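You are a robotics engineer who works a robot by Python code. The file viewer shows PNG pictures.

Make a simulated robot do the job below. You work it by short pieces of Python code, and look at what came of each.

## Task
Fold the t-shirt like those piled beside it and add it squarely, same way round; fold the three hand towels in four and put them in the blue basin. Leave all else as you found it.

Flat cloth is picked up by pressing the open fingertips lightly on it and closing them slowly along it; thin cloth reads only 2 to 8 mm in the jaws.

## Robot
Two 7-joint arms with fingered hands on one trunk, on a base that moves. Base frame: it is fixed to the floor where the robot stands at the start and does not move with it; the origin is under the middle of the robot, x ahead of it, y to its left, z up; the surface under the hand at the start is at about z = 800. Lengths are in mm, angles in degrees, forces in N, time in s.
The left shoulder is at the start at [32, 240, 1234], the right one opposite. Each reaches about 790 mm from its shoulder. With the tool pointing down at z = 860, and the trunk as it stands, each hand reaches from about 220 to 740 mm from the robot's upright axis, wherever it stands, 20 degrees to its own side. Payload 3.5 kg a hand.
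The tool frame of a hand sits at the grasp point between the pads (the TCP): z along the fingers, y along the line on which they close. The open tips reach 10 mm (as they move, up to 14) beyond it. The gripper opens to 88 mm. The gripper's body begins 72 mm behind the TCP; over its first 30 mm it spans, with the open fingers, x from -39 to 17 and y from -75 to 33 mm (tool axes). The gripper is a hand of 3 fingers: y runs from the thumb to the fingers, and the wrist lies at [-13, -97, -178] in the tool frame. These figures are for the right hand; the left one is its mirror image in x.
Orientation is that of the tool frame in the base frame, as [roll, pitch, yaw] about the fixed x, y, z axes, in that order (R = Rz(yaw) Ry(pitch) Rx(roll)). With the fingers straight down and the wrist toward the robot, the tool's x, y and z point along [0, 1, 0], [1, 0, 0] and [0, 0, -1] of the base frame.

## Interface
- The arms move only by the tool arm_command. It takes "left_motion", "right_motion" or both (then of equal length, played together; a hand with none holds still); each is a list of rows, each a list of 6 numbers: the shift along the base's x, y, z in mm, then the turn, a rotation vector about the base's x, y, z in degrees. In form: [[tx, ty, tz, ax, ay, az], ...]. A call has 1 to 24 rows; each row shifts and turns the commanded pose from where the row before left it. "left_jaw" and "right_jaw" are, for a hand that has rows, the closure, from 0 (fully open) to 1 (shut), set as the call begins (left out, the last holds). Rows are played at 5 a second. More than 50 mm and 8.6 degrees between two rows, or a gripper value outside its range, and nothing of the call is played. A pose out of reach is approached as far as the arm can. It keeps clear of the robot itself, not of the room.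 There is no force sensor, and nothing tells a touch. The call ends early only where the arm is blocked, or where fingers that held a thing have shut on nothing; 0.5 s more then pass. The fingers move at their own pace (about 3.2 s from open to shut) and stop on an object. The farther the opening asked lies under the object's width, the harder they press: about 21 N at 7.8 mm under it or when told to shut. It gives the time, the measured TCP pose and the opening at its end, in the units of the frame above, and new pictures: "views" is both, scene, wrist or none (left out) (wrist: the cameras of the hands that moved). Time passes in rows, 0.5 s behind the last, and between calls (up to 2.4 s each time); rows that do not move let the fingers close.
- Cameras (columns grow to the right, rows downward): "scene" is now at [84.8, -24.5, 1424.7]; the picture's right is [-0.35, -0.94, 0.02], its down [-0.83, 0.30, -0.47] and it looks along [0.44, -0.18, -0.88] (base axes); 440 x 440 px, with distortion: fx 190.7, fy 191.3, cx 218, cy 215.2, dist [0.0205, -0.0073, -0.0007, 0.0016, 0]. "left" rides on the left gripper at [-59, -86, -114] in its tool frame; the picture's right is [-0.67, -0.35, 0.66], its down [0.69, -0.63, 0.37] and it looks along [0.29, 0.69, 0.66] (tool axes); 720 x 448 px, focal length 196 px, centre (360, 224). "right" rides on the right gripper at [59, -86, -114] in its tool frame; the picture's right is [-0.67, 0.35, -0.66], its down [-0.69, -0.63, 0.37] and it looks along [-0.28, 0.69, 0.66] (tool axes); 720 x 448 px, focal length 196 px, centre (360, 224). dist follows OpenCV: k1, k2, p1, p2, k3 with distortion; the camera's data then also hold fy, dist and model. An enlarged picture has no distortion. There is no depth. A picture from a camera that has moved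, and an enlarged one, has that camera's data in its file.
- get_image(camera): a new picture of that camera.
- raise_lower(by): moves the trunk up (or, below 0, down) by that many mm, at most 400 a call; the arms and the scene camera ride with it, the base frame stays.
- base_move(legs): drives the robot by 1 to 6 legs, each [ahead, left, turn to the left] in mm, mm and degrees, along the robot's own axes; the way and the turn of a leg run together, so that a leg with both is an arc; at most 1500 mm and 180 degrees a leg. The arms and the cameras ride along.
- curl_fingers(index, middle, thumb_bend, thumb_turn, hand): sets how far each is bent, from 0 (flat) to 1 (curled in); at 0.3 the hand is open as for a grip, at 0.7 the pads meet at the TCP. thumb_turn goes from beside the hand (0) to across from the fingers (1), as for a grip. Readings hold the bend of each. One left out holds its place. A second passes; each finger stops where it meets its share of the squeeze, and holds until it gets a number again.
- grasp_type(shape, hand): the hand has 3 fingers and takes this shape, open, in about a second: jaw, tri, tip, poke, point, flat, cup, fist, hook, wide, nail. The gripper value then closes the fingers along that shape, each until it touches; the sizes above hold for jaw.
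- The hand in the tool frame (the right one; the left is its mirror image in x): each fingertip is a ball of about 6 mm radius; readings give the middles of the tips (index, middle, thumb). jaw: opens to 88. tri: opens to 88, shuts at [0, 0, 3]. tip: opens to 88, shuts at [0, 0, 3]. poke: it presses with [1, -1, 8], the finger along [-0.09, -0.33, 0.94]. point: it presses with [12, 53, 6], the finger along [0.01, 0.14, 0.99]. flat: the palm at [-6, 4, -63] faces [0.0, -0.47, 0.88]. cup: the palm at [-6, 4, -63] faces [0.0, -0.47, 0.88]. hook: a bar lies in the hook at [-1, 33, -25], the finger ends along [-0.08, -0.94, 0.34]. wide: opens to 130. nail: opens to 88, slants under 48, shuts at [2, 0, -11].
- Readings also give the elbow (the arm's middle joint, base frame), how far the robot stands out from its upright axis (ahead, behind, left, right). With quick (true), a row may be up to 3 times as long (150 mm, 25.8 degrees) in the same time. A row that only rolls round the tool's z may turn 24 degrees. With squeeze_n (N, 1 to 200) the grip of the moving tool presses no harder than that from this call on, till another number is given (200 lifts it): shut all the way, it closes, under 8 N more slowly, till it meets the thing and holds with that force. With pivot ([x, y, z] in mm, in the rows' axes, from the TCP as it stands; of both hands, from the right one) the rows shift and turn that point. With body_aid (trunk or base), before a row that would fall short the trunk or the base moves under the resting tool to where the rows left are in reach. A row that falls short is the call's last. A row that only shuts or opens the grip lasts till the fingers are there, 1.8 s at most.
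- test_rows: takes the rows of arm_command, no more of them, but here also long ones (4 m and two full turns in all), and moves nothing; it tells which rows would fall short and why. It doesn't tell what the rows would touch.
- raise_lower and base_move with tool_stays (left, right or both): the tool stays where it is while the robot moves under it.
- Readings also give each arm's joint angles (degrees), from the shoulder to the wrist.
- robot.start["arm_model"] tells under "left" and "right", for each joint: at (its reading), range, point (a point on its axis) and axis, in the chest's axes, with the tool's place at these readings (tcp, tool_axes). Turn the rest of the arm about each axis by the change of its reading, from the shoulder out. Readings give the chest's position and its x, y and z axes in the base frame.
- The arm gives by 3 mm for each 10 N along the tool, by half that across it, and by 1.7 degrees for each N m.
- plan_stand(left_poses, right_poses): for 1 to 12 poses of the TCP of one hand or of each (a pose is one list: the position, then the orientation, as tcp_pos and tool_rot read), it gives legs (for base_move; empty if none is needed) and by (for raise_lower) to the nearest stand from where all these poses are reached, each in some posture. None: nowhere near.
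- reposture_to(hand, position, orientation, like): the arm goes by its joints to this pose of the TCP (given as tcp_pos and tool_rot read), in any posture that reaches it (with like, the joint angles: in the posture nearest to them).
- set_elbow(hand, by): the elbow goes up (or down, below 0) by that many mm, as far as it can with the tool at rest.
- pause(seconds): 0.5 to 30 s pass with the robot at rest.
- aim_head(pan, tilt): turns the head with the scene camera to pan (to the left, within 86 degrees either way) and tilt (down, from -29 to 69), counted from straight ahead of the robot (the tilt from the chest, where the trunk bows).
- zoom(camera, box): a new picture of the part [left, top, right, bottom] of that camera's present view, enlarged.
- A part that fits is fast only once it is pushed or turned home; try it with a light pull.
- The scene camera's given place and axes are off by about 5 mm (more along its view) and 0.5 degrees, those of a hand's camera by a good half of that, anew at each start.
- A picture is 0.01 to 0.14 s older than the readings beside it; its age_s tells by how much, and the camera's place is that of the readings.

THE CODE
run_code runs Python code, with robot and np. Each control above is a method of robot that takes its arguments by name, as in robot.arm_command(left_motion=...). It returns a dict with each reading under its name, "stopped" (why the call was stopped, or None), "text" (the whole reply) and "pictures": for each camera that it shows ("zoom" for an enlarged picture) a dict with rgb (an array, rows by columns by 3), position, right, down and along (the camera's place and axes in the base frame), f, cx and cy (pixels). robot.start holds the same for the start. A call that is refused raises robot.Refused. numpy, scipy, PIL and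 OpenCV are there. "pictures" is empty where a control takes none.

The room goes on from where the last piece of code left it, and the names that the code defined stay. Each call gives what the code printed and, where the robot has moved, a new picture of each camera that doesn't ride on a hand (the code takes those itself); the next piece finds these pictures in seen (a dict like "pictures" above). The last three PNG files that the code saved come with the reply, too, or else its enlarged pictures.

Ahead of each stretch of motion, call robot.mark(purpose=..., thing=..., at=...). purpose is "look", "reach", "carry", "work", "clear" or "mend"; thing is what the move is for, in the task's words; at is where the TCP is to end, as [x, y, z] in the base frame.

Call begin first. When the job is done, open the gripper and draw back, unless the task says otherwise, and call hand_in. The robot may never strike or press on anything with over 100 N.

Request:
begin()

```text
The code runs in /workdir/runs/start0.
t: 0.0
left_tcp_pos: [384.0, 239.9, 996.3]
left_tool_rot: [-179.9, 0.3, 90.0]
left_finger_gap: 87.7
left_shape: jaw
left_bend: [0.3, 0.3, 0.3, 0.97]
left_fingertips: [[-4.2, 48.9, 1.5], [9.3, 50.4, 2.4], [0.0, -49.7, 0.9]]
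left_joint angles: [15.3, -5.6, 10.4, 138.7, 56.2, -146.8, 50.2]
left_elbow: [117.0, 211.0, 945.0]
right_tcp_pos: [453.6, -136.8, 1030.3]
right_tool_rot: [-180.0, 0.3, 90.0]
right_finger_gap: 87.7
right_shape: jaw
right_bend: [0.3, 0.3, 0.3, 0.97]
right_fingertips: [[5.0, 48.7, 1.5], [-9.0, 49.7, 3.5], [0.6, -50.0, 0.7]]
right_joint angles: [30.5, -7.1, -4.2, 122.8, 46.3, -146.6, 65.0]
right_elbow: [187.0, -185.0, 978.0]
trunk travel left (down, up): [-310.0, 144.0]
robot x, y, heading: [2.4, -2.3, -0.1]
stands out: [520.0, 230.0, 310.0, 310.0]
chest position: [-11.7, 0.2, 1236.5]
chest axes: [[0.9983, 0.0, -0.0577], [0.0, 1.0, -0.0001], [0.0577, 0.0001, 0.9983]]
head pan, tilt: [-20.7, 58.6]
at 0 s; pictures: scene
```

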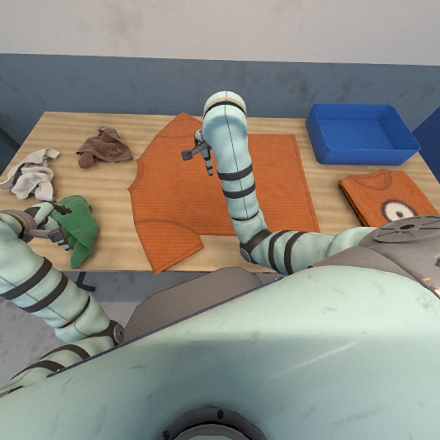

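```python
import numpy as np, cv2
from PIL import Image
print(robot.start.keys())
s=robot.start
for k,v in s.items():
    if k not in('pictures','text'): print(k,v)
print({k:{a:b for a,b in v.items() if a!='rgb'} for k,v in s['pictures'].items()})
r1=robot.zoom(camera='scene',box=[0,90,180,270])
r2=robot.zoom(camera='scene',box=[110,90,330,310])
r3=robot.zoom(camera='scene',box=[280,90,440,250])
for i,r in enumerate([r1,r2,r3]):
    p=r['pictures']['zoom']; print(p['rgb'].shape,{a:b for a,b in p.items() if a!='rgb'})
```

```text
dict_keys(['stopped', 'text', 't', 'left_tcp_pos', 'left_tool_rot', 'left_finger_gap', 'left_shape', 'left_bend', 'left_fingertips', 'left_joint angles', 'left_elbow', 'right_tcp_pos', 'right_tool_rot', 'right_finger_gap', 'right_shape', 'right_bend', 'right_fingertips', 'right_joint angles', 'right_elbow', 'trunk travel left (down, up)', 'robot x, y, heading', 'stands out', 'chest position', 'chest axes', 'head pan, tilt', 'pictures', 'arm_model'])
stopped None
t 0.0
left_tcp_pos [384.0, 239.9, 996.3]
left_tool_rot [-179.9, 0.3, 90.0]
left_finger_gap 87.7
left_shape jaw
left_bend [0.3, 0.3, 0.3, 0.97]
left_fingertips [[-4.2, 48.9, 1.5], [9.3, 50.4, 2.4], [0.0, -49.7, 0.9]]
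left_joint angles [15.3, -5.6, 10.4, 138.7, 56.2, -146.8, 50.2]
left_elbow [117.0, 211.0, 945.0]
right_tcp_pos [453.6, -136.8, 1030.3]
right_tool_rot [-180.0, 0.3, 90.0]
right_finger_gap 87.7
right_shape jaw
right_bend [0.3, 0.3, 0.3, 0.97]
right_fingertips [[5.0, 48.7, 1.5], [-9.0, 49.7, 3.5], [0.6, -50.0, 0.7]]
right_joint angles [30.5, -7.1, -4.2, 122.8, 46.3, -146.6, 65.0]
right_elbow [187.0, -185.0, 978.0]
trunk travel left (down, up) [-310.0, 144.0]
robot x, y, heading [2.4, -2.3, -0.1]
stands out [520.0, 230.0, 310.0, 310.0]
chest position [-11.7, 0.2, 1236.5]
chest axes [[0.9983, 0.0, -0.0577], [0.0, 1.0, -0.0001], [0.0577, 0.0001, 0.9983]]
head pan, tilt [-20.7, 58.6]
arm_model {'left': {'at': [15.31, -5.63, 10.39, 138.74, 56.21, -146.76, 50.24], 'range': [[-66.0, 170.0], [-23.0, 147.0], [-147.0, 147.0], [2.0, 144.0], [-164.0, 164.0], [-164.0, 164.0], [-172.0, 172.0]], 'point': [[39.0, 172.9, -0.5], [44.2, 240.0, 0.2], [66.3, 230.3, -86.9], [145.7, 210.5, -283.3], [212.9, 224.3, -216.2], [301.1, 253.1, -45.4], [336.7, 252.9, -87.4]], 'axis': [[0.0003, -0.9553, -0.2956], [0.9643, -0.0781, 0.2531], [-0.2443, 0.1077, 0.9637], [0.073, -0.9889, 0.1291], [-0.454, -0.1482, -0.8786], [-0.8309, -0.5544, -0.0464], [-0.6467, 0.0033, 0.7627]], 'slides': [False, False, False, False, False, False, False], 'tcp': [408.1, 239.6, -217.3], 'tool_axes': [[-0.0004, 1.0, -0.0047], [0.9984, 0.0007, 0.0575], [0.0575, -0.0047, -0.9983]]}, 'right': {'at': [30.49, -7.12, -4.25, 122.76, 46.32, -146.65, 64.97], 'range': [[-66.0, 170.0], [-23.0, 147.0], [-147.0, 147.0], [2.0, 144.0], [-164.0, 164.0], [-164.0, 164.0], [-172.0, 172.0]], 'point': [[39.0, -173.2, -0.6], [49.1, -239.7, 2.1], [90.9, -225.2, -76.7], [212.9, -184.8, -246.2], [279.3, -168.3, -179.0], [368.5, -149.0, -7.3], [404.1, -149.2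, -49.2]], 'axis': [[-0.0002, -0.9554, 0.2954], [-0.8613, -0.1499, -0.4855], [0.4631, 0.1613, -0.8715], [0.2721, -0.9617, -0.0333], [0.4587, 0.0992, 0.883], [0.9219, -0.3655, 0.1285], [0.6475, -0.0031, -0.762]], 'slides': [False, False, False, False, False, False, False], 'tcp': [475.6, -137.1, -179.2], 'tool_axes': [[-0.0004, 1.0, -0.0044], [0.9983, 0.0006, 0.0585], [0.0585, -0.0044, -0.9983]]}}
{'scene': {'position': array([  84.8,  -24.5, 1424.7]), 'right': array([-0.3521, -0.9357,  0.0205]), 'down': array([-0.8272,  0.3009, -0.4746]), 'along': array([ 0.4379, -0.184 , -0.88  ]), 'f': 190.7, 'cx': 218.0, 'cy': 215.2, 'fy': 191.3, 'dist': array([ 0.0205, -0.0073, -0.0007,  0.0016,  0.    ]), 'model': 'radial', 'age_s': 0.048}, 'right': {'position': array([ 367.8,  -78.9, 1144.3]), 'right': array([ 0.3468, -0.6675,  0.659 ]), 'down': array([-0.6294, -0.6865, -0.3642]), 'along': array([ 0.6954, -0.2884, -0.6581]), 'f': 196.4, 'cx': 360.0, 'cy': 224.0, 'age_s': 0.021}, 'left': {'position': array([ 298.2,  182.3, 1110.7]), 'right': array([-0.3487, -0.6725, -0.6529]), 'down': array([-0.6287,  0.6845, -0.3692]), 'along': array([ 0.6952,  0.2817, -0.6614]), 'f': 196.4, 'cx': 360.0, 'cy': 224.0, 'age_s': 0.037}}
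(440, 440, 3) {'position': array([  84.8,  -24.5, 1424.7]), 'right': array([-0.3521, -0.9357,  0.0205]), 'down': array([-0.8272,  0.3009, -0.4746]), 'along': array([ 0.4379, -0.184 , -0.88  ]), 'f': 470.4, 'cx': 533.2, 'cy': 305.2, 'age_s': 0.048}
(440, 440, 3) {'position': array([  84.8,  -24.5, 1424.7]), 'right': array([-0.3521, -0.9357,  0.0205]), 'down': array([-0.8272,  0.3009, -0.4746]), 'along': array([ 0.4379, -0.184 , -0.88  ]), 'f': 383.7, 'cx': 216.5, 'cy': 249.7, 'age_s': 0.048}
(440, 440, 3) {'position': array([  84.8,  -24.5, 1424.7]), 'right': array([-0.3521, -0.9357,  0.0205]), 'down': array([-0.8272,  0.3009, -0.4746]), 'along': array([ 0.4379, -0.184 , -0.88  ]), 'f': 530.9, 'cx': -168.4, 'cy': 343.5, 'age_s': 0.048}
at 0 s; pictures: 002_zoom.png, 003_zoom.png, 004_zoom.png
```

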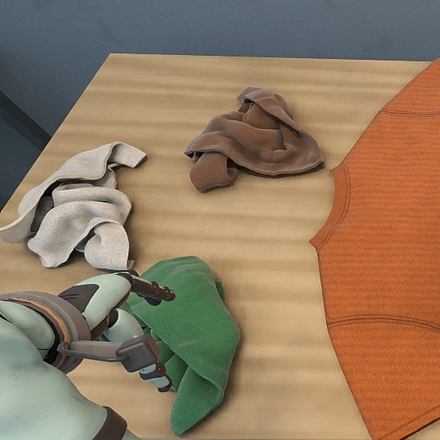

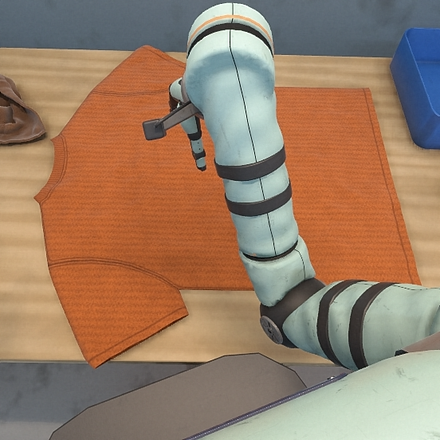

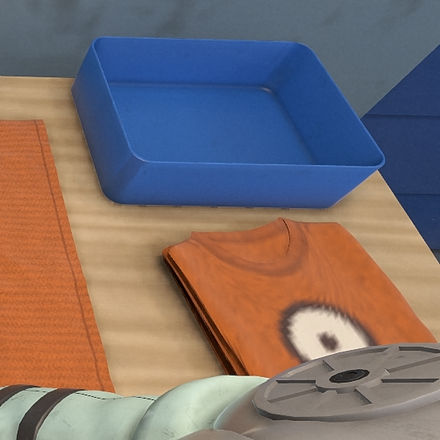

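```python
def proj(p,P):
    P=np.asarray(P,float); d=P-np.asarray(p['position'])
    x=d@np.asarray(p['right']); y=d@np.asarray(p['down']); z=d@np.asarray(p['along'])
    z=np.where(z<1,np.nan,z)
    x=x/z;y=y/z
    if 'dist' in p and p.get('dist') is not None:
        k1,k2,p1,p2,k3=p['dist']; r2=x*x+y*y
        r2=np.where(r2>3.5,np.nan,r2)
        rad=1+k1*r2+k2*r2**2+k3*r2**3
        x,y=x*rad+2*p1*x*y+p2*(r2+2*x*x), y*rad+p1*(r2+2*y*y)+2*p2*x*y
    return np.stack([p['f']*x+p['cx'],p.get('fy',p['f'])*y+p['cy']],-1)
def ray(p,u,v):
    if 'dist' in p and p.get('dist') is not None:
        K=np.array([[p['f'],0,p['cx']],[0,p.get('fy',p['f']),p['cy']],[0,0,1]])
        x,y=cv2.undistortPoints(np.array([[[u,v]]],float),K,np.array(p['dist'],float))[0,0]
    else:
        x=(u-p['cx'])/p['f'];y=(v-p['cy'])/p['f']
    d=x*np.asarray(p['right'])+y*np.asarray(p['down'])+np.asarray(p['along'])
    return d/np.linalg.norm(d)
def px2w(p,u,v,z=800):
    d=ray(p,u,v);o=np.asarray(p['position']);return o+d*(z-o[2])/d[2]
def tri(obs):
    A=np.zeros((3,3));b=np.zeros(3)
    for p,u,v in obs:
        d=ray(p,u,v);M=np.eye(3)-np.outer(d,d);A+=M;b+=M@np.asarray(p['position'])
    X=np.linalg.solve(A,b)
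    return X,[np.round(proj(p,X)-[u,v],1) for p,u,v in obs]
def ortho(ps,xr=(100,1000),yr=(-900,900),z=800,sc=0.7,grid=100,fn=None):
    if isinstance(ps,dict): ps=[ps]
    H=int((xr[1]-xr[0])*sc);W=int((yr[1]-yr[0])*sc)
    xs=xr[1]-np.arange(H)/sc; ys=yr[1]-np.arange(W)/sc
    X,Y=np.meshgrid(xs,ys,indexing='ij')
    P=np.stack([X,Y,np.full_like(X,z)],-1)
    out=np.zeros((H,W,3),np.uint8)
    for p in ps:
        uv=proj(p,P); uv=np.nan_to_num(uv,nan=-10).astype(np.float32)
        im=cv2.remap(np.ascontiguousarray(p['rgb']),uv[...,0],uv[...,1],cv2.INTER_CUBIC)
        h,w=p['rgb'].shape[:2]
        m=(uv[...,0]>=1)&(uv[...,0]<w-2)&(uv[...,1]>=1)&(uv[...,1]<h-2)
        out[m]=im[m]
    raw=out.copy()
    if grid:
        ov=out.copy()
        for x in np.arange(np.ceil(xr[0]/grid)*grid,xr[1]+1,grid):
            r=int(round((xr[1]-x)*sc));cv2.line(ov,(0,r),(W,r),(255,255,255),1)
        for y in np.arange(np.ceil(yr[0]/grid)*grid,yr[1]+1,grid):
            c=int(round((yr[1]-y)*sc));cv2.line(ov,(c,0),(c,H),(255,255,255),1)
        out=cv2.addWeighted(ov,0.3,out,0.7,0)
        for x in np.arange(np.ceil(xr[0]/grid)*grid,xr[1]+1,grid):
            r=int(round((xr[1]-x)*sc));cv2.putText(out,str(int(x)),(2,r-2),0,0.4,(255,255,0),1)
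        for y in np.arange(np.ceil(yr[0]/grid)*grid,yr[1]+1,grid):
            c=int(round((yr[1]-y)*sc));cv2.putText(out,str(int(y)),(c+2,12),0,0.4,(0,255,255),1)
    if fn: Image.fromarray(out).save(fn)
    return raw
def save(p,fn,k=1):
    im=Image.fromarray(p['rgb'])
    if k!=1: im=im.resize((int(im.width*k),int(im.height*k)),Image.BICUBIC)
    im.save(fn)
S0=s['pictures']
Z0=[r['pictures']['zoom'] for r in (r1,r2,r3)]
ortho([S0['scene']]+Z0,fn='o.png')
save(S0['left'],'l.png',1.5);save(S0['right'],'r.png',1.5)
```

```text
at 0 s; pictures: o.png, l.png, r.png
```

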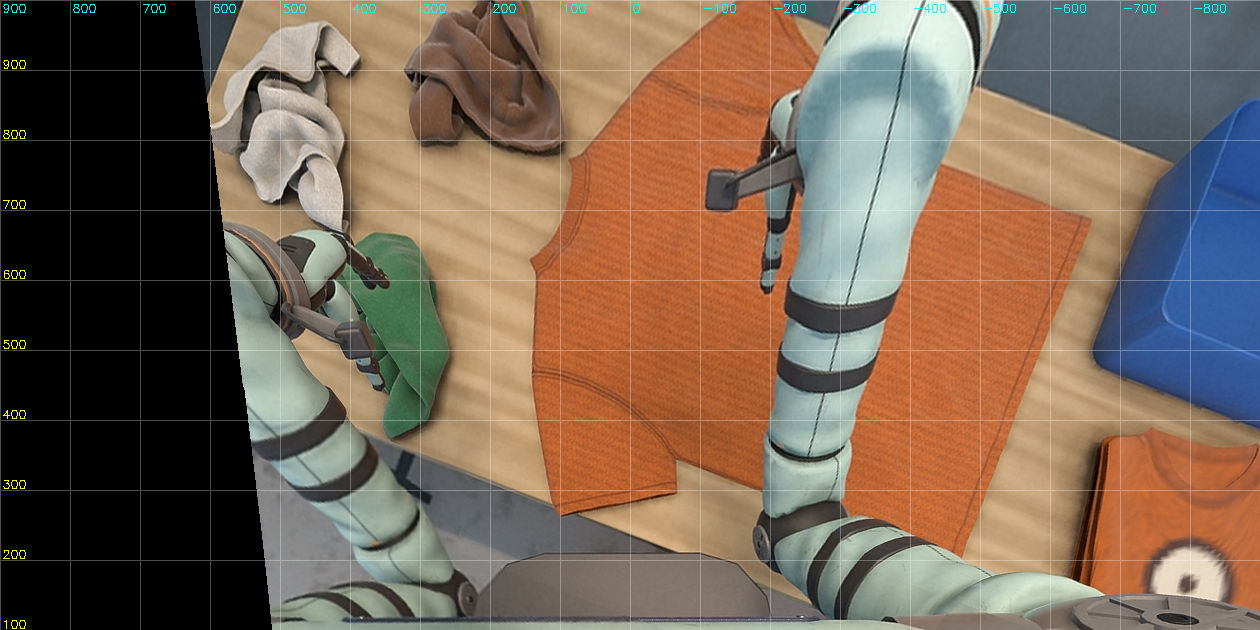

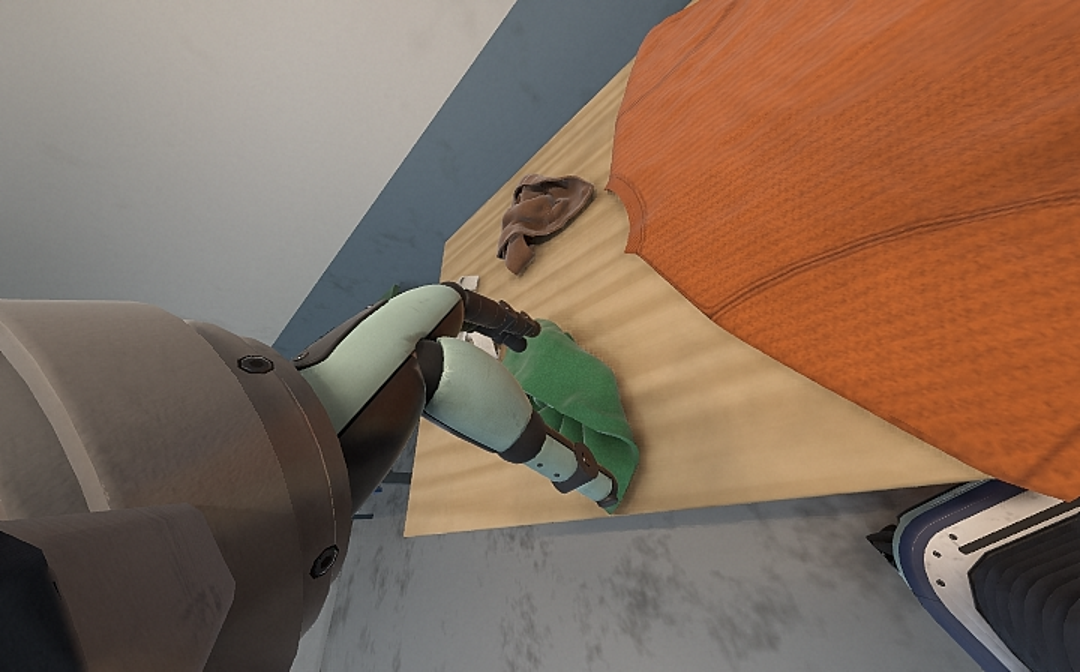

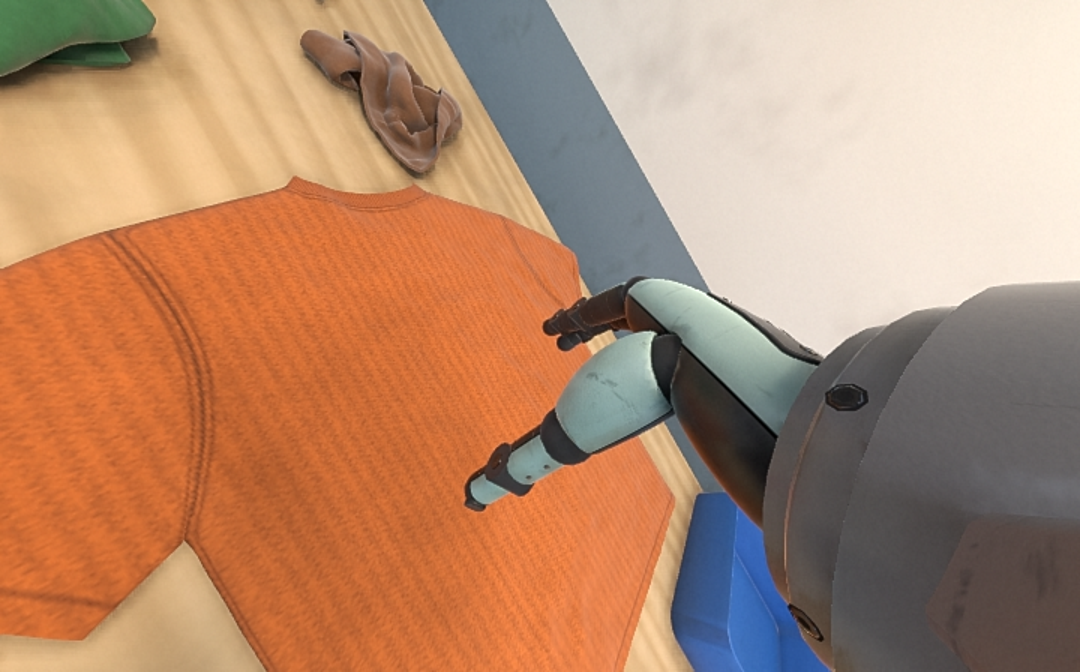

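```python
L=S0['left'];R=S0['right']
print(tri([(Z0[0],310,241),(L,626/1.5,251/1.5),(R,295/1.5,177/1.5)]))
print(tri([(Z0[0],330,170),(L,607/1.5,189/1.5),(R,415/1.5,184/1.5)]))
print(tri([(Z0[1],188,314),(R,85/1.5,639/1.5)]))
print(tri([(Z0[1],179,290),(R,185/1.5,540/1.5)]))
print(tri([(Z0[1],370,88),(R,674/1.5,493/1.5)]))
print(tri([(Z0[0],109,54),(L,446/1.5,241/1.5)]))
for nm,p,u,v in [('farL',Z0[0],109,54),('far',Z0[1],0,47.5),('far',Z0[1],390,58),('far',Z0[2],60,77.5),('near',Z0[1],0,359),('near',Z0[1],320,364),('nearL',L,405/1.5,537/1.5),('near',L,950/1.5,482/1.5),('right',Z0[2],380,175),('right',Z0[2],439,272)]:
    print(nm,px2w(p,u,v,800).round(1))
```

```text
(array([620.51722104, 137.29750279, 803.99932356]), [array([2.3, 1.6]), array([-1.3, -0.3]), array([-0.2, -0.9])])
(array([760.78798706,  80.28254745, 805.21052415]), [array([3.6, 1.5]), array([-2.3, -0.4]), array([-1. , -0.3])])
(array([290.3448912 , -69.07490076, 816.03235349]), [array([ 2.4, -0.5]), array([-4.5, -2.9])])
(array([337.52243873, -67.77411152, 812.30077587]), [array([ 1.9, -0.3]), array([-2.7, -2.2])])
(array([ 674.26602926, -648.5377339 ,  814.30072946]), [array([-0.1, -0.9]), array([-0.5,  0.5])])
(array([1212.13304777,  438.65003227,  812.77545309]), [array([5.5, 1.5]), array([-1.7,  0.6])])
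farL [1244.2  458.9  800. ]
far [1129.3  156.1  800. ]
far [ 767.  -771.3  800. ]
far [ 776.1 -751.7  800. ]
near [328.7 236.9 800. ]
near [ 144.1 -237.7  800. ]
nearL [513.8 717.  800. ]
near [280.2 126.5 800. ]
right [  381.8 -1123.6   800. ]
right [  200.2 -1045.2   800. ]
at 0 s; pictures: none, as the robot has not moved
```

```python
TH=np.radians(-21.2)
EA=np.array([np.cos(TH),np.sin(TH),0]);EL=np.array([-np.sin(TH),np.cos(TH),0]);EZ=np.array([0,0,1.])
RT=np.stack([EA,EL,EZ],1)   # table->base
def T2B(p): return RT@np.asarray(p,float)
def B2T(p): return RT.T@np.asarray(p,float)
def camT(p):
    q=dict(p)
    for k in('position','right','down','along'): q[k]=RT.T@np.asarray(p[k],float)
    return q
def orthoT(ps,**k):
    if isinstance(ps,dict): ps=[ps]
    return ortho([camT(p) for p in ps],**k)
def pxT(p,u,v,z=800): return B2T(px2w(p,u,v,z))
orthoT([S0['scene']]+Z0,xr=(150,1050),yr=(-1000,950),sc=0.75,fn='o.png');
r=robot.zoom(camera='scene',box=[330,160,410,240]);pz=r['pictures']['zoom'];save(pz,'p.png',2)
r=robot.zoom(camera='scene',box=[360,160,440,240]);pz2=r['pictures']['zoom'];save(pz2,'p2.png',2)
```

```text
at 0 s; pictures: o.png, p.png, p2.png
```

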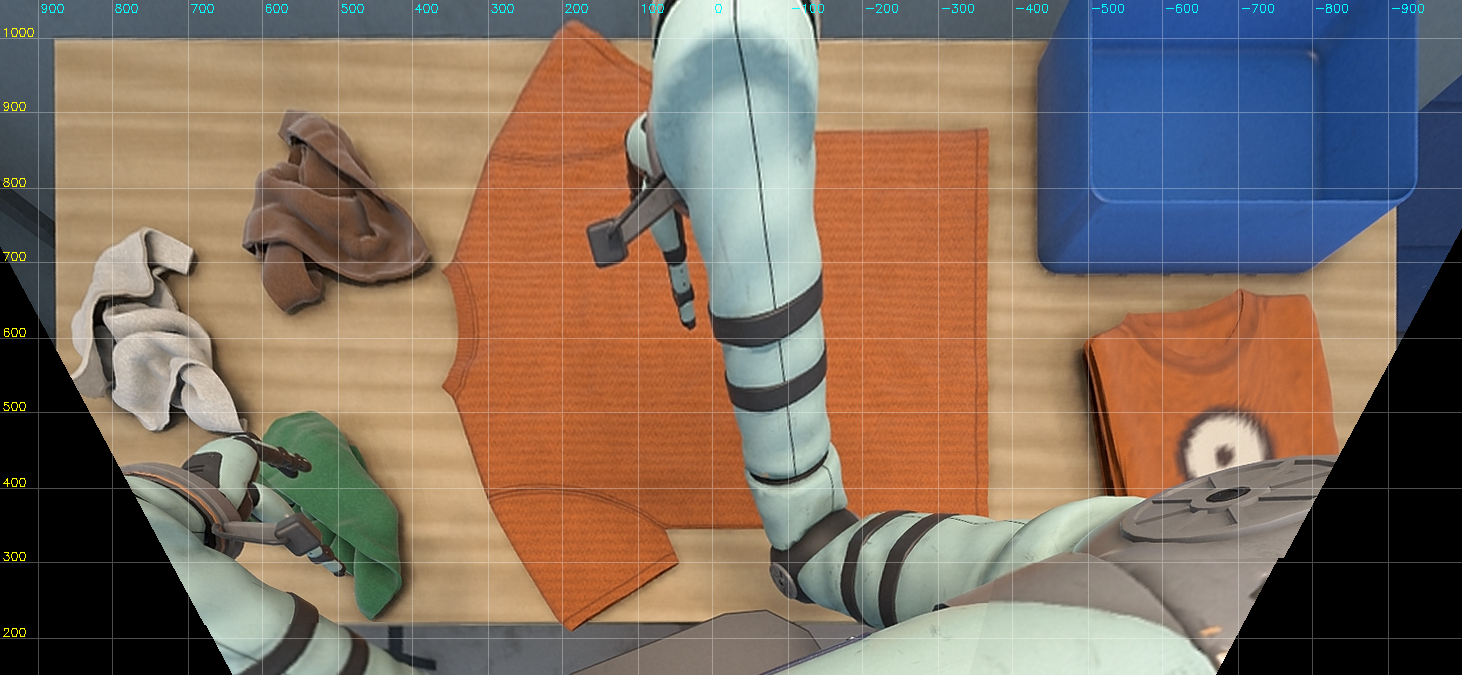

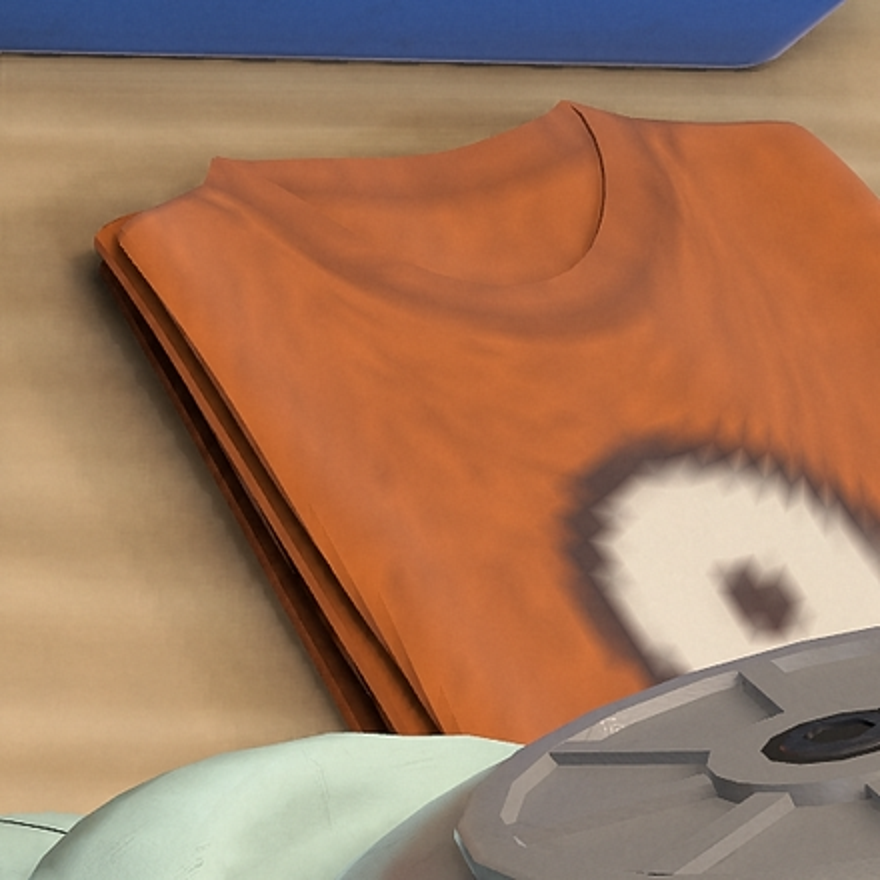

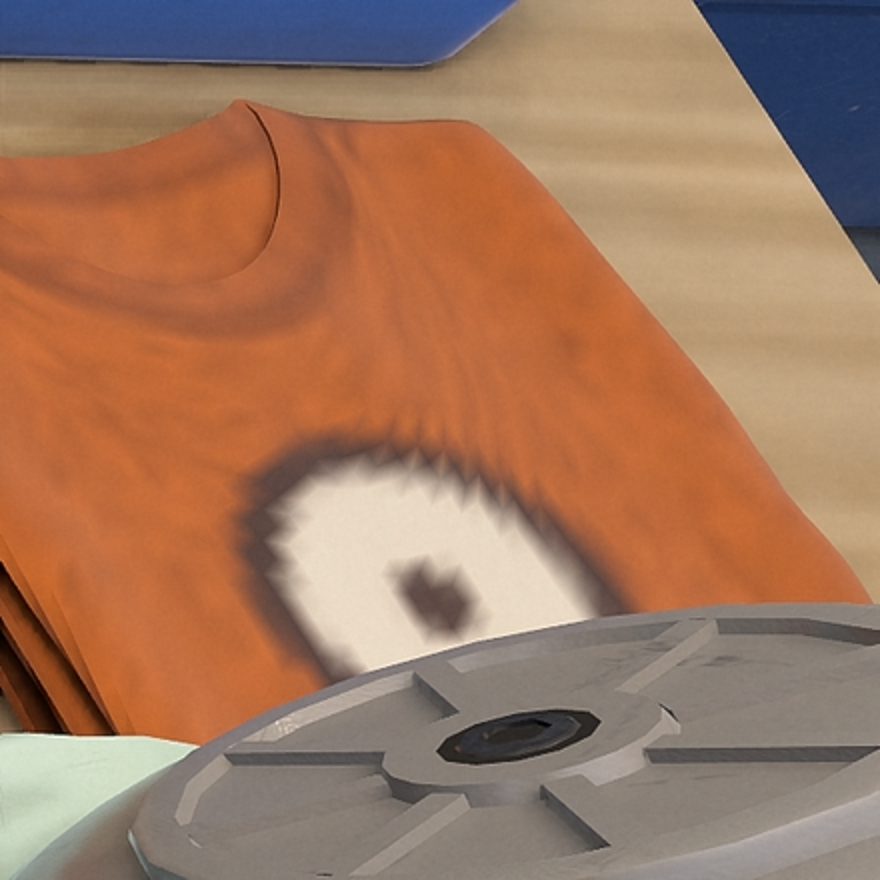

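```python
from scipy.spatial.transform import Rotation as Rot
def rpy2R(r): return Rot.from_euler('xyz',r,degrees=True).as_matrix()
def R2rpy(Rm): return Rot.from_matrix(Rm).as_euler('xyz',degrees=True)
R0=np.array([[0,1,0],[1,0,0],[0,0,-1.]])
def Rz(a): return Rot.from_euler('z',a,degrees=True).as_matrix()
def Ry(a): return Rot.from_euler('y',a,degrees=True).as_matrix()
def Rx(a): return Rot.from_euler('x',a,degrees=True).as_matrix()
def oriT(yaw=0,tilt=0,side=0):
    # table frame; tilt>0: fingers point ahead (along the thumb->fingers line); side>0: fingers point left
    return Rz(yaw)@Rx(side)@Ry(-tilt)@R0
def poseB(pT,RTool): return list(np.round(T2B(pT),1))+list(np.round(R2rpy(RT@RTool),1))
for a,tilt in [(700,0),(800,0),(865,0),(865,20),(930,0),(930,20),(990,0),(990,20),(990,35)]:
    r=robot.plan_stand(left_poses=[poseB([a,190,808],oriT(0,tilt))],right_poses=[poseB([min(a,865),-350,808],oriT(0,tilt))])
    print(a,tilt,r['text'])
r=robot.zoom(camera='left',box=[540,280,720,448]);save(r['pictures']['zoom'],'p.png',1.5)
```

```text
700 0 legs: [[75.0, -150.0, 0.0]]
by: -200.0
800 0 legs: [[75.0, -150.0, 0.0], [0.0, 0.0, -15.0]]
by: -200.0
865 0 legs: None
by: None
865 20 legs: [[75.0, -150.0, 0.0], [0.0, 0.0, -15.0]]
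by: -200.0
930 0 legs: None
by: None
930 20 legs: [[75.0, -150.0, 0.0], [0.0, 0.0, -30.0]]
by: -200.0
990 0 legs: None
by: None
990 20 legs: None
by: None
990 35 legs: None
by: None
at 0 s; pictures: scene, p.png
```

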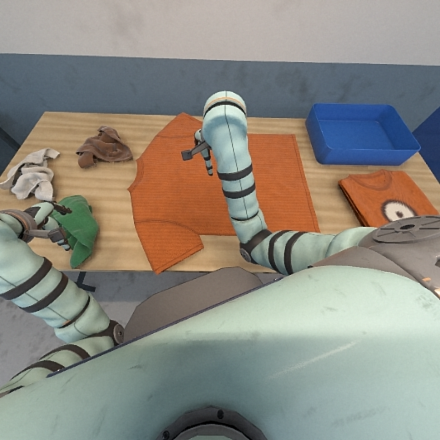

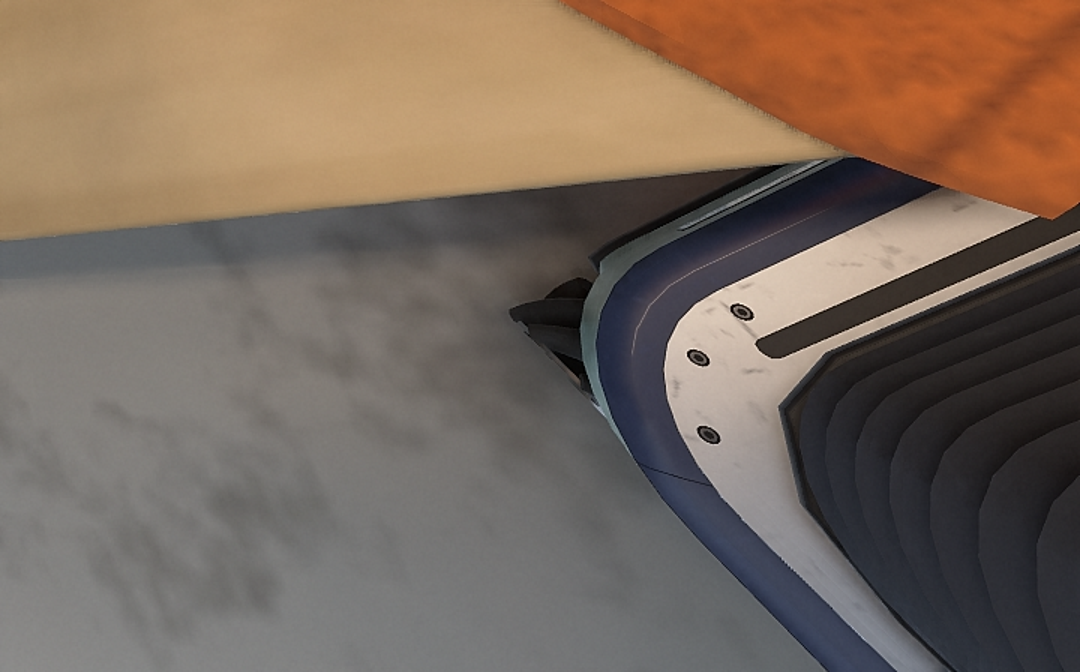

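```python
pz=r['pictures']['zoom'];print(pz['rgb'].shape)
for z in (200,250,300,350,400):
    print(z,[px2w(pz,u/1.5,v/1.5,z)[:2].round() for u,v in [(700,208),(600,400),(826,352),(778,408),(800,505),(1070,240)]])
AM=s['arm_model']
def fk(h,q):
    m=AM[h];Rm=np.eye(3);t=np.zeros(3);pts=[]
    for i in range(7):
        p=np.array(m['point'][i]);a=np.array(m['axis'][i]);a=a/np.linalg.norm(a)
        pts.append(Rm@p+t)
        Ri=Rot.from_rotvec(a*np.radians(q[i]-m['at'][i])).as_matrix()
        t=t+Rm@(p-Ri@p);Rm=Rm@Ri
    return Rm@np.array(m['tcp'])+t,Rm@np.array(m['tool_axes']).T,np.array(pts)
from scipy.optimize import least_squares
def chest(rd):
    return np.array(rd['chest position'],float),np.array(rd['chest axes'],float).T
def ik(h,pC,RC,q0,w=0.02):
    rg=np.array(AM[h]['range'])
    def f(q):
        p,Rm,_=fk(h,q)
        return np.r_[p-pC,Rot.from_matrix(Rm@RC.T).as_rotvec()*300,w*(q-q0)]
    o=least_squares(f,np.clip(q0,rg[:,0]+2.1,rg[:,1]-2.1),bounds=(rg[:,0]+2,rg[:,1]-2))
    e=f(o.x);return o.x,np.linalg.norm(e[:3]),np.degrees(np.linalg.norm(e[3:6])/300)
cp,cR=chest(s)
def ikT(h,pT,RTool,stand=(0,0,0),dz=0,q0=None):
    # stand: a,l,heading in table frame
    Rs=Rz(stand[2]);c=Rs@(np.array([-14,2.5,1236.5+dz]))+np.array([stand[0],stand[1],0]);Rc=Rs@cR
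    q,e,er=ik(h,Rc.T@(np.array(pT)-c),Rc.T@RTool,np.array(AM[h]['at']) if q0 is None else q0)
    pts=fk(h,q)[2]@Rc.T+c
    return q,e,er,pts
for dz in (0,-100,-200):
  for tilt in (0,20,35):
    best=None
    for a in range(550,1000,10):
        q,e,er,pts=ikT('left',[a,200,808],oriT(0,tilt),dz=dz)
        if e<1 and er<0.5: best=(a,q.round(),pts[3].round())
    print(dz,tilt,best)
```

```text
(448, 720, 3)
200 [array([235.,  52.]), array([179., 184.]), array([160.,  72.]), array([147., 115.]), array([112., 147.]), array([161., -55.])]
250 [array([239.,  59.]), array([185., 184.]), array([167.,  78.]), array([156., 118.]), array([122., 149.]), array([169., -42.])]
300 [array([242.,  67.]), array([192., 184.]), array([175.,  84.]), array([164., 122.]), array([132., 151.]), array([176., -29.])]
350 [array([246.,  74.]), array([198., 184.]), array([182.,  90.]), array([172., 126.]), array([143., 153.]), array([184., -16.])]
400 [array([249.,  81.]), array([205., 184.]), array([190.,  96.]), array([180., 129.]), array([153., 155.]), array([191.,  -3.])]
0 0 (670, array([ 61.,  10., -11.,  16.,  27., -41.,  22.]), array([ 310.,  232., 1100.]))
0 20 (700, array([ 55.,   9., -15.,  19.,  -1., -15.,  38.]), array([ 293.,  236., 1072.]))
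0 35 (700, array([ 50.,   3.,  15.,  20.,  13.,   9., -20.]), array([ 272.,  225., 1046.]))
-100 0 (700, array([ 64.,  12.,  -5.,  30.,  30., -61.,  27.]), array([ 319.,  243., 1019.]))
-100 20 (750, array([ 68.,  12., -16.,  14.,  20., -23.,  25.]), array([ 326.,  229., 1036.]))
-100 35 (760, array([ 63.,   4.,  31.,  18., -17.,  -2.,   2.]), array([ 311.,  221., 1003.]))
-200 0 (720, array([ 74.,  14.,  -2.,  30.,  34., -73.,  29.]), array([337., 241., 970.]))
-200 20 (770, array([ 70.,  15.,  -8.,  28.,  23., -43.,  25.]), array([332., 243., 953.]))
-200 35 (790, array([ 67.,  14., -11.,  28.,   3., -21.,  34.]), array([325., 244., 933.]))
at 0 s; pictures: none, as the robot has not moved
```

```python
ST=dict(s)
def upd(r):
    for k,v in r.items():
        if k not in('pictures','text'): ST[k]=v
    return r
def standT():
    x,y,h=ST['robot x, y, heading'];p=B2T([x,y,0]);return np.array([p[0],p[1],h-np.degrees(TH)])
def leg_to(a,l,hd=0):
    c=standT();d=Rz(-c[2])@np.array([a-c[0],l-c[1],0]);th=np.radians(hd-c[2])
    if abs(th)<1e-3: return [float(d[0]),float(d[1]),float(np.degrees(th))]
    V=np.array([[np.sin(th),-(1-np.cos(th))],[1-np.cos(th),np.sin(th)]])/th
    v=np.linalg.solve(V,d[:2]);return [float(v[0]),float(v[1]),float(np.degrees(th))]
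def tcp(h): return B2T(ST[h+'_tcp_pos'])
def tR(h): return RT.T@rpy2R(ST[h+'_tool_rot'])
def show(r=None):
    if r is not None and r.get('stopped'): print('STOPPED',r['stopped'])
    print('t',ST['t'],'stand',standT().round(1),'chest',B2T(ST['chest position']).round())
    for h in('left','right'):
        print(h,tcp(h).round(1),'z',tR(h)[:,2].round(2),'y',tR(h)[:,1].round(2),'gap',ST[h+'_finger_gap'],'elb',B2T(ST[h+'_elbow']).round(),'q',np.round(ST[h+'_joint angles']).astype(int).tolist(),'bend',ST[h+'_bend'])
def mark(pu,th,atT): robot.mark(purpose=pu,thing=th,at=[float(v) for v in np.round(T2B(atT),1)])
lg=leg_to(-190,-80,0);print(lg)
mark('reach','t-shirt',[235,185,900])
r=upd(robot.base_move(legs=[lg]));show(r)
r=upd(robot.aim_head(pan=0,tilt=50));S1=r['pictures']['scene'];print(r['text'])
```

```text
[-205.37792530519826, -42.28155329244706, -21.1]
t 2.0 stand [-1.853e+02 -7.620e+01  1.000e-01] chest [-203.  -78. 1237.]
left [192.7 161.6 996.7] z [ 0.   -0.01 -1.  ] y [1. 0. 0.] gap 87.7 elb [-73. 132. 945.] q [15, -6, 10, 139, 56, -147, 50] bend [0.3, 0.3, 0.3, 0.97]
right [ 262.5 -214.3 1031. ] z [ 0.   -0.01 -1.  ] y [ 1.  0. -0.] gap 87.7 elb [  -3. -262.  979.] q [30, -7, -4, 123, 46, -147, 65] bend [0.3, 0.3, 0.3, 0.97]
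t: 3.3
left_tcp_pos: [239.1, 80.9, 996.2]
left_tool_rot: [-179.9, 0.3, 68.9]
left_finger_gap: 87.7
left_shape: jaw
left_bend: [0.3, 0.3, 0.3, 0.97]
left_fingertips: [[-4.2, 48.9, 1.5], [9.3, 50.4, 2.4], [0.0, -49.7, 0.9]]
left_joint angles: [15.4, -5.7, 10.4, 138.7, 56.2, -146.9, 50.3]
left_elbow: [-20.0, 150.0, 945.0]
right_tcp_pos: [168.2, -295.0, 1030.5]
right_tool_rot: [-180.0, 0.3, 68.9]
right_finger_gap: 87.7
right_shape: jaw
right_bend: [0.3, 0.3, 0.3, 0.97]
right_fingertips: [[5.0, 48.7, 1.5], [-9.0, 49.7, 3.5], [0.6, -50.0, 0.7]]
right_joint angles: [30.5, -7.2, -4.2, 122.7, 46.3, -146.8, 65.0]
right_elbow: [-98.0, -243.0, 979.0]
trunk travel left (down, up): [-310.0, 144.0]
robot x, y, heading: [-200.3, -4.0, -21.1]
stands out: [520.0, 250.0, 310.0, 310.0]
chest position: [-216.5, 0.2, 1236.5]
chest axes: [[0.9311, -0.3602, -0.0577], [0.3607, 0.9327, -0.0001], [0.0539, -0.0207, 0.9983]]
head pan, tilt: [0.0, 50.1]
at 3 s; pictures: scene
```

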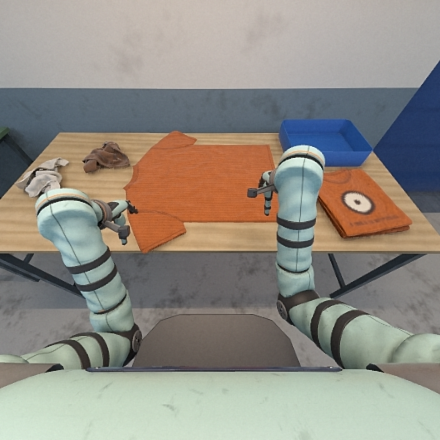

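```python
np.set_printoptions(suppress=True,linewidth=160)
def zoom(box,cam='scene'): return robot.zoom(camera=cam,box=[int(b) for b in box])['pictures']['zoom']
zp=zoom([310,150,420,260]);save(zp,'p.png',2)
zs=zoom([105,110,255,260]);zs2=zoom([200,120,320,240]);save(zs,'p2.png',2)
orthoT([S1,zp,zs,zs2],xr=(150,1050),yr=(-1000,950),sc=0.75,fn='o.png');
print(camT(S1)['position'])
```

```text
[ -91.08932649  -77.91299378 1435.1       ]
at 3 s; pictures: p.png, p2.png, o.png
```

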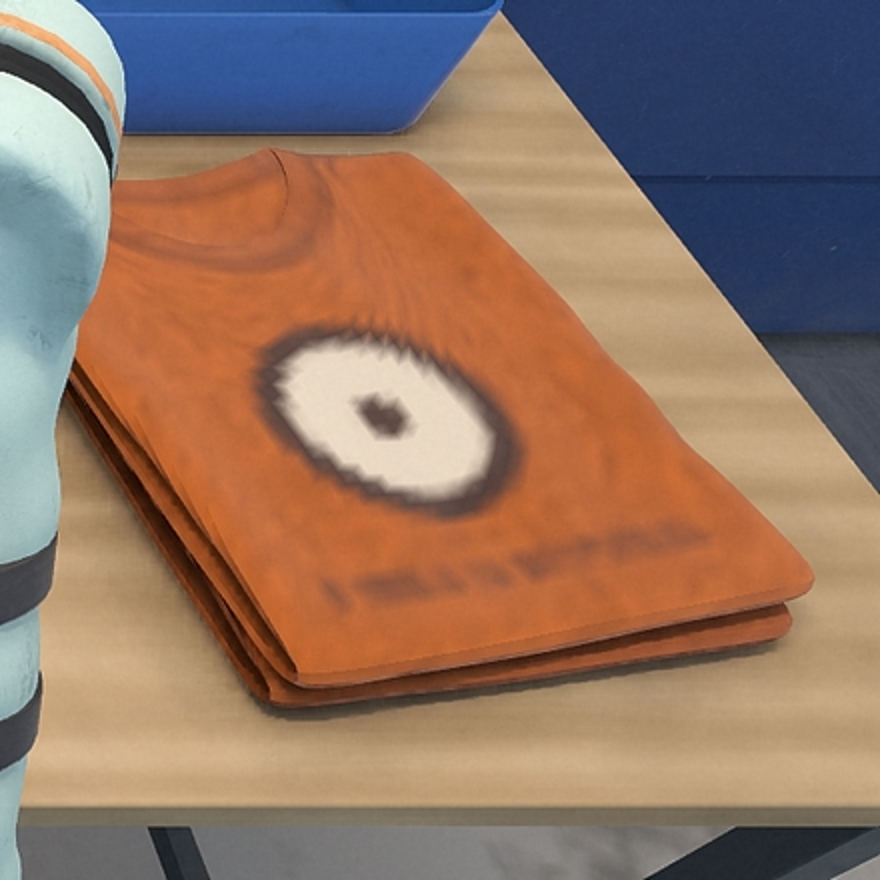

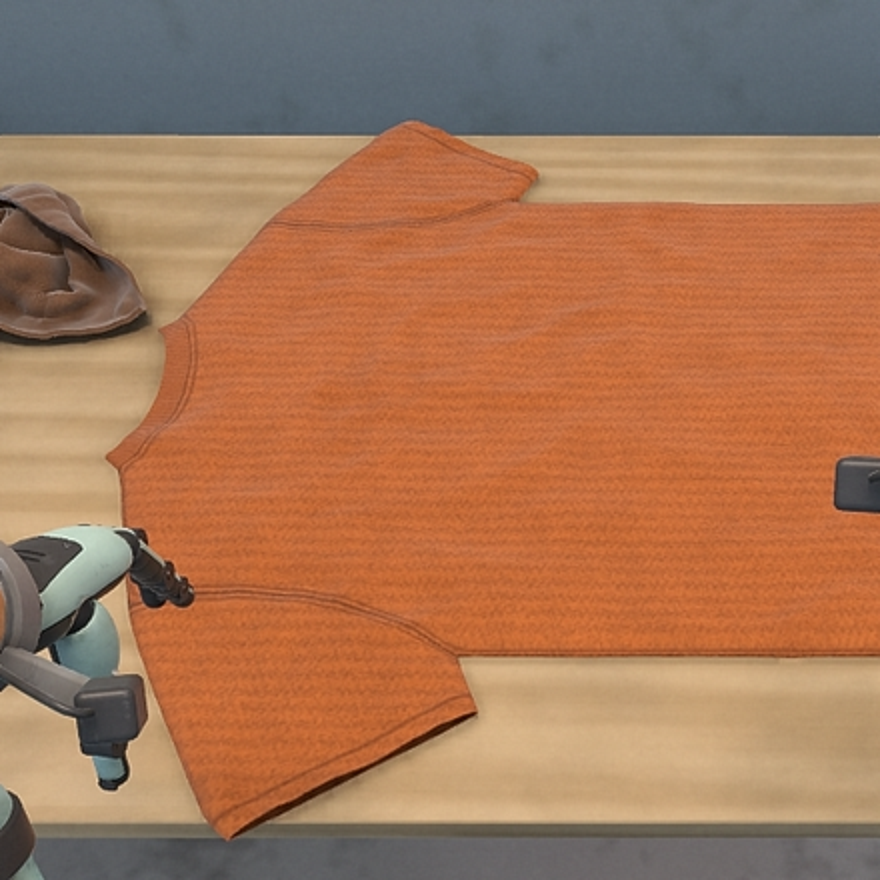

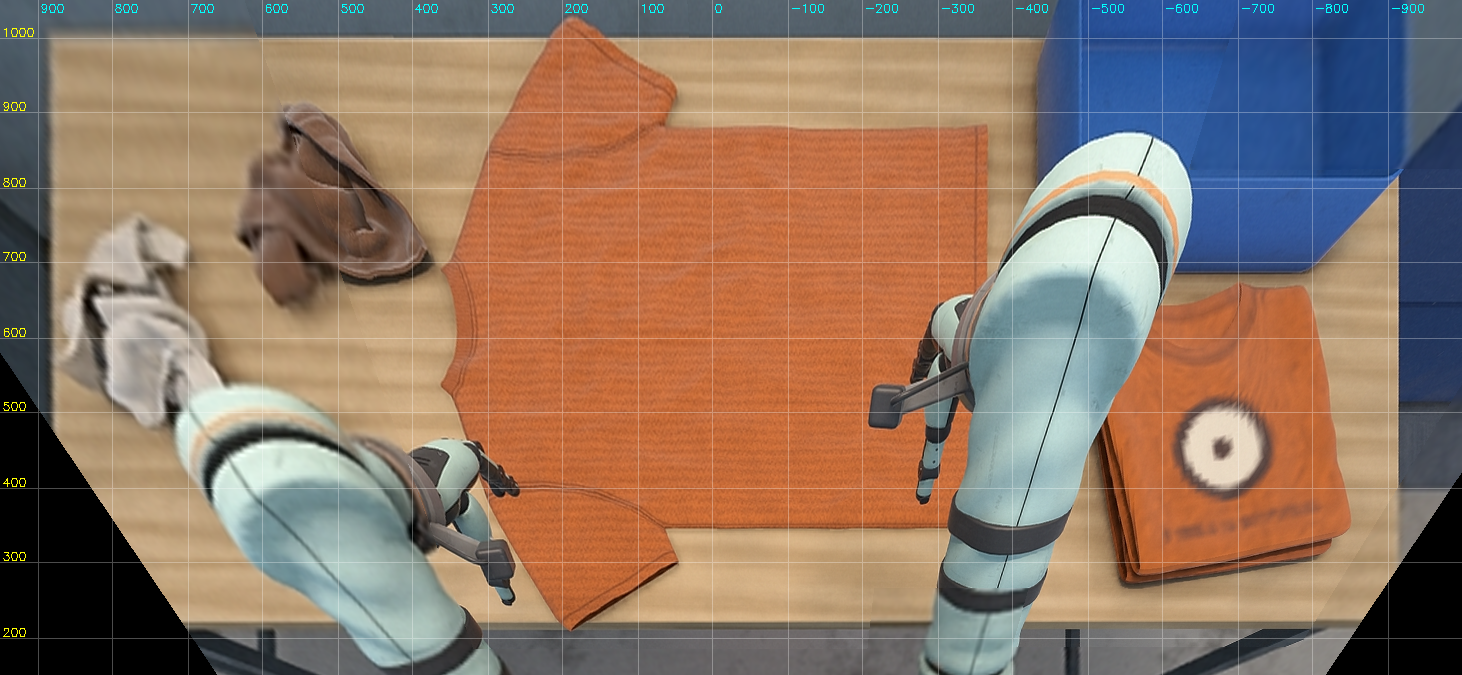

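```python
def triT(obs):
    X,e=tri(obs);return B2T(X).round(1),e
print('collar tip',triT([(pz2,240/2,100/2),(zp,273/2,149/2)]))
print('shoulder',triT([(pz2,472/2,122/2),(zp,412/2,154/2)]))
print('dot',triT([(pz2,435/2,598/2),(zp,381/2,415/2)]))
print('cuff corner',triT([(Z0[1],188,314),(zs,477/2,713/2)]))
print('armpit',triT([(Z0[1],179,290),(zs,459/2,657/2)]))
print('collar',triT([(Z0[0],310,241),(zs,106/2,458/2)]))
orthoT([S1,zp,pz2],xr=(200,750),yr=(-900,-400),sc=1.6,z=838,grid=50,fn='o.png');
orthoT([S1,zp],xr=(200,750),yr=(-900,-400),sc=1.6,z=838,grid=50,fn='o2.png');
gl=robot.get_image(camera='left')['pictures']['left'];gr=robot.get_image(camera='right')['pictures']['right']
orthoT([gl,gr],xr=(150,1050),yr=(-500,500),sc=1,z=805,fn='o3.png');
```

```text
collar tip (array([ 653.7, -689.3,  813.5]), [array([ 1.8, -1.4]), array([-0.9,  1. ])])
shoulder (array([ 630.1, -754.4,  829.8]), [array([ 1.6, -1.2]), array([-0.8,  0.8])])
dot (array([ 423.8, -645.8,  833.7]), [array([ 0.9, -0.5]), array([-0.5,  0.5])])
cuff corner (array([300.3,  45.5, 799.8]), [array([-0.,  0.]), array([0. , 0.1])])
armpit (array([342.7,  62.3, 802.9]), [array([ 0.4, -0.1]), array([-0.5,  0.3])])
collar (array([533.9, 359.4, 800.8]), [array([-0.6,  0.1]), array([ 0.6, -0.1])])
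at 3 s; pictures: o.png, o2.png, o3.png
```

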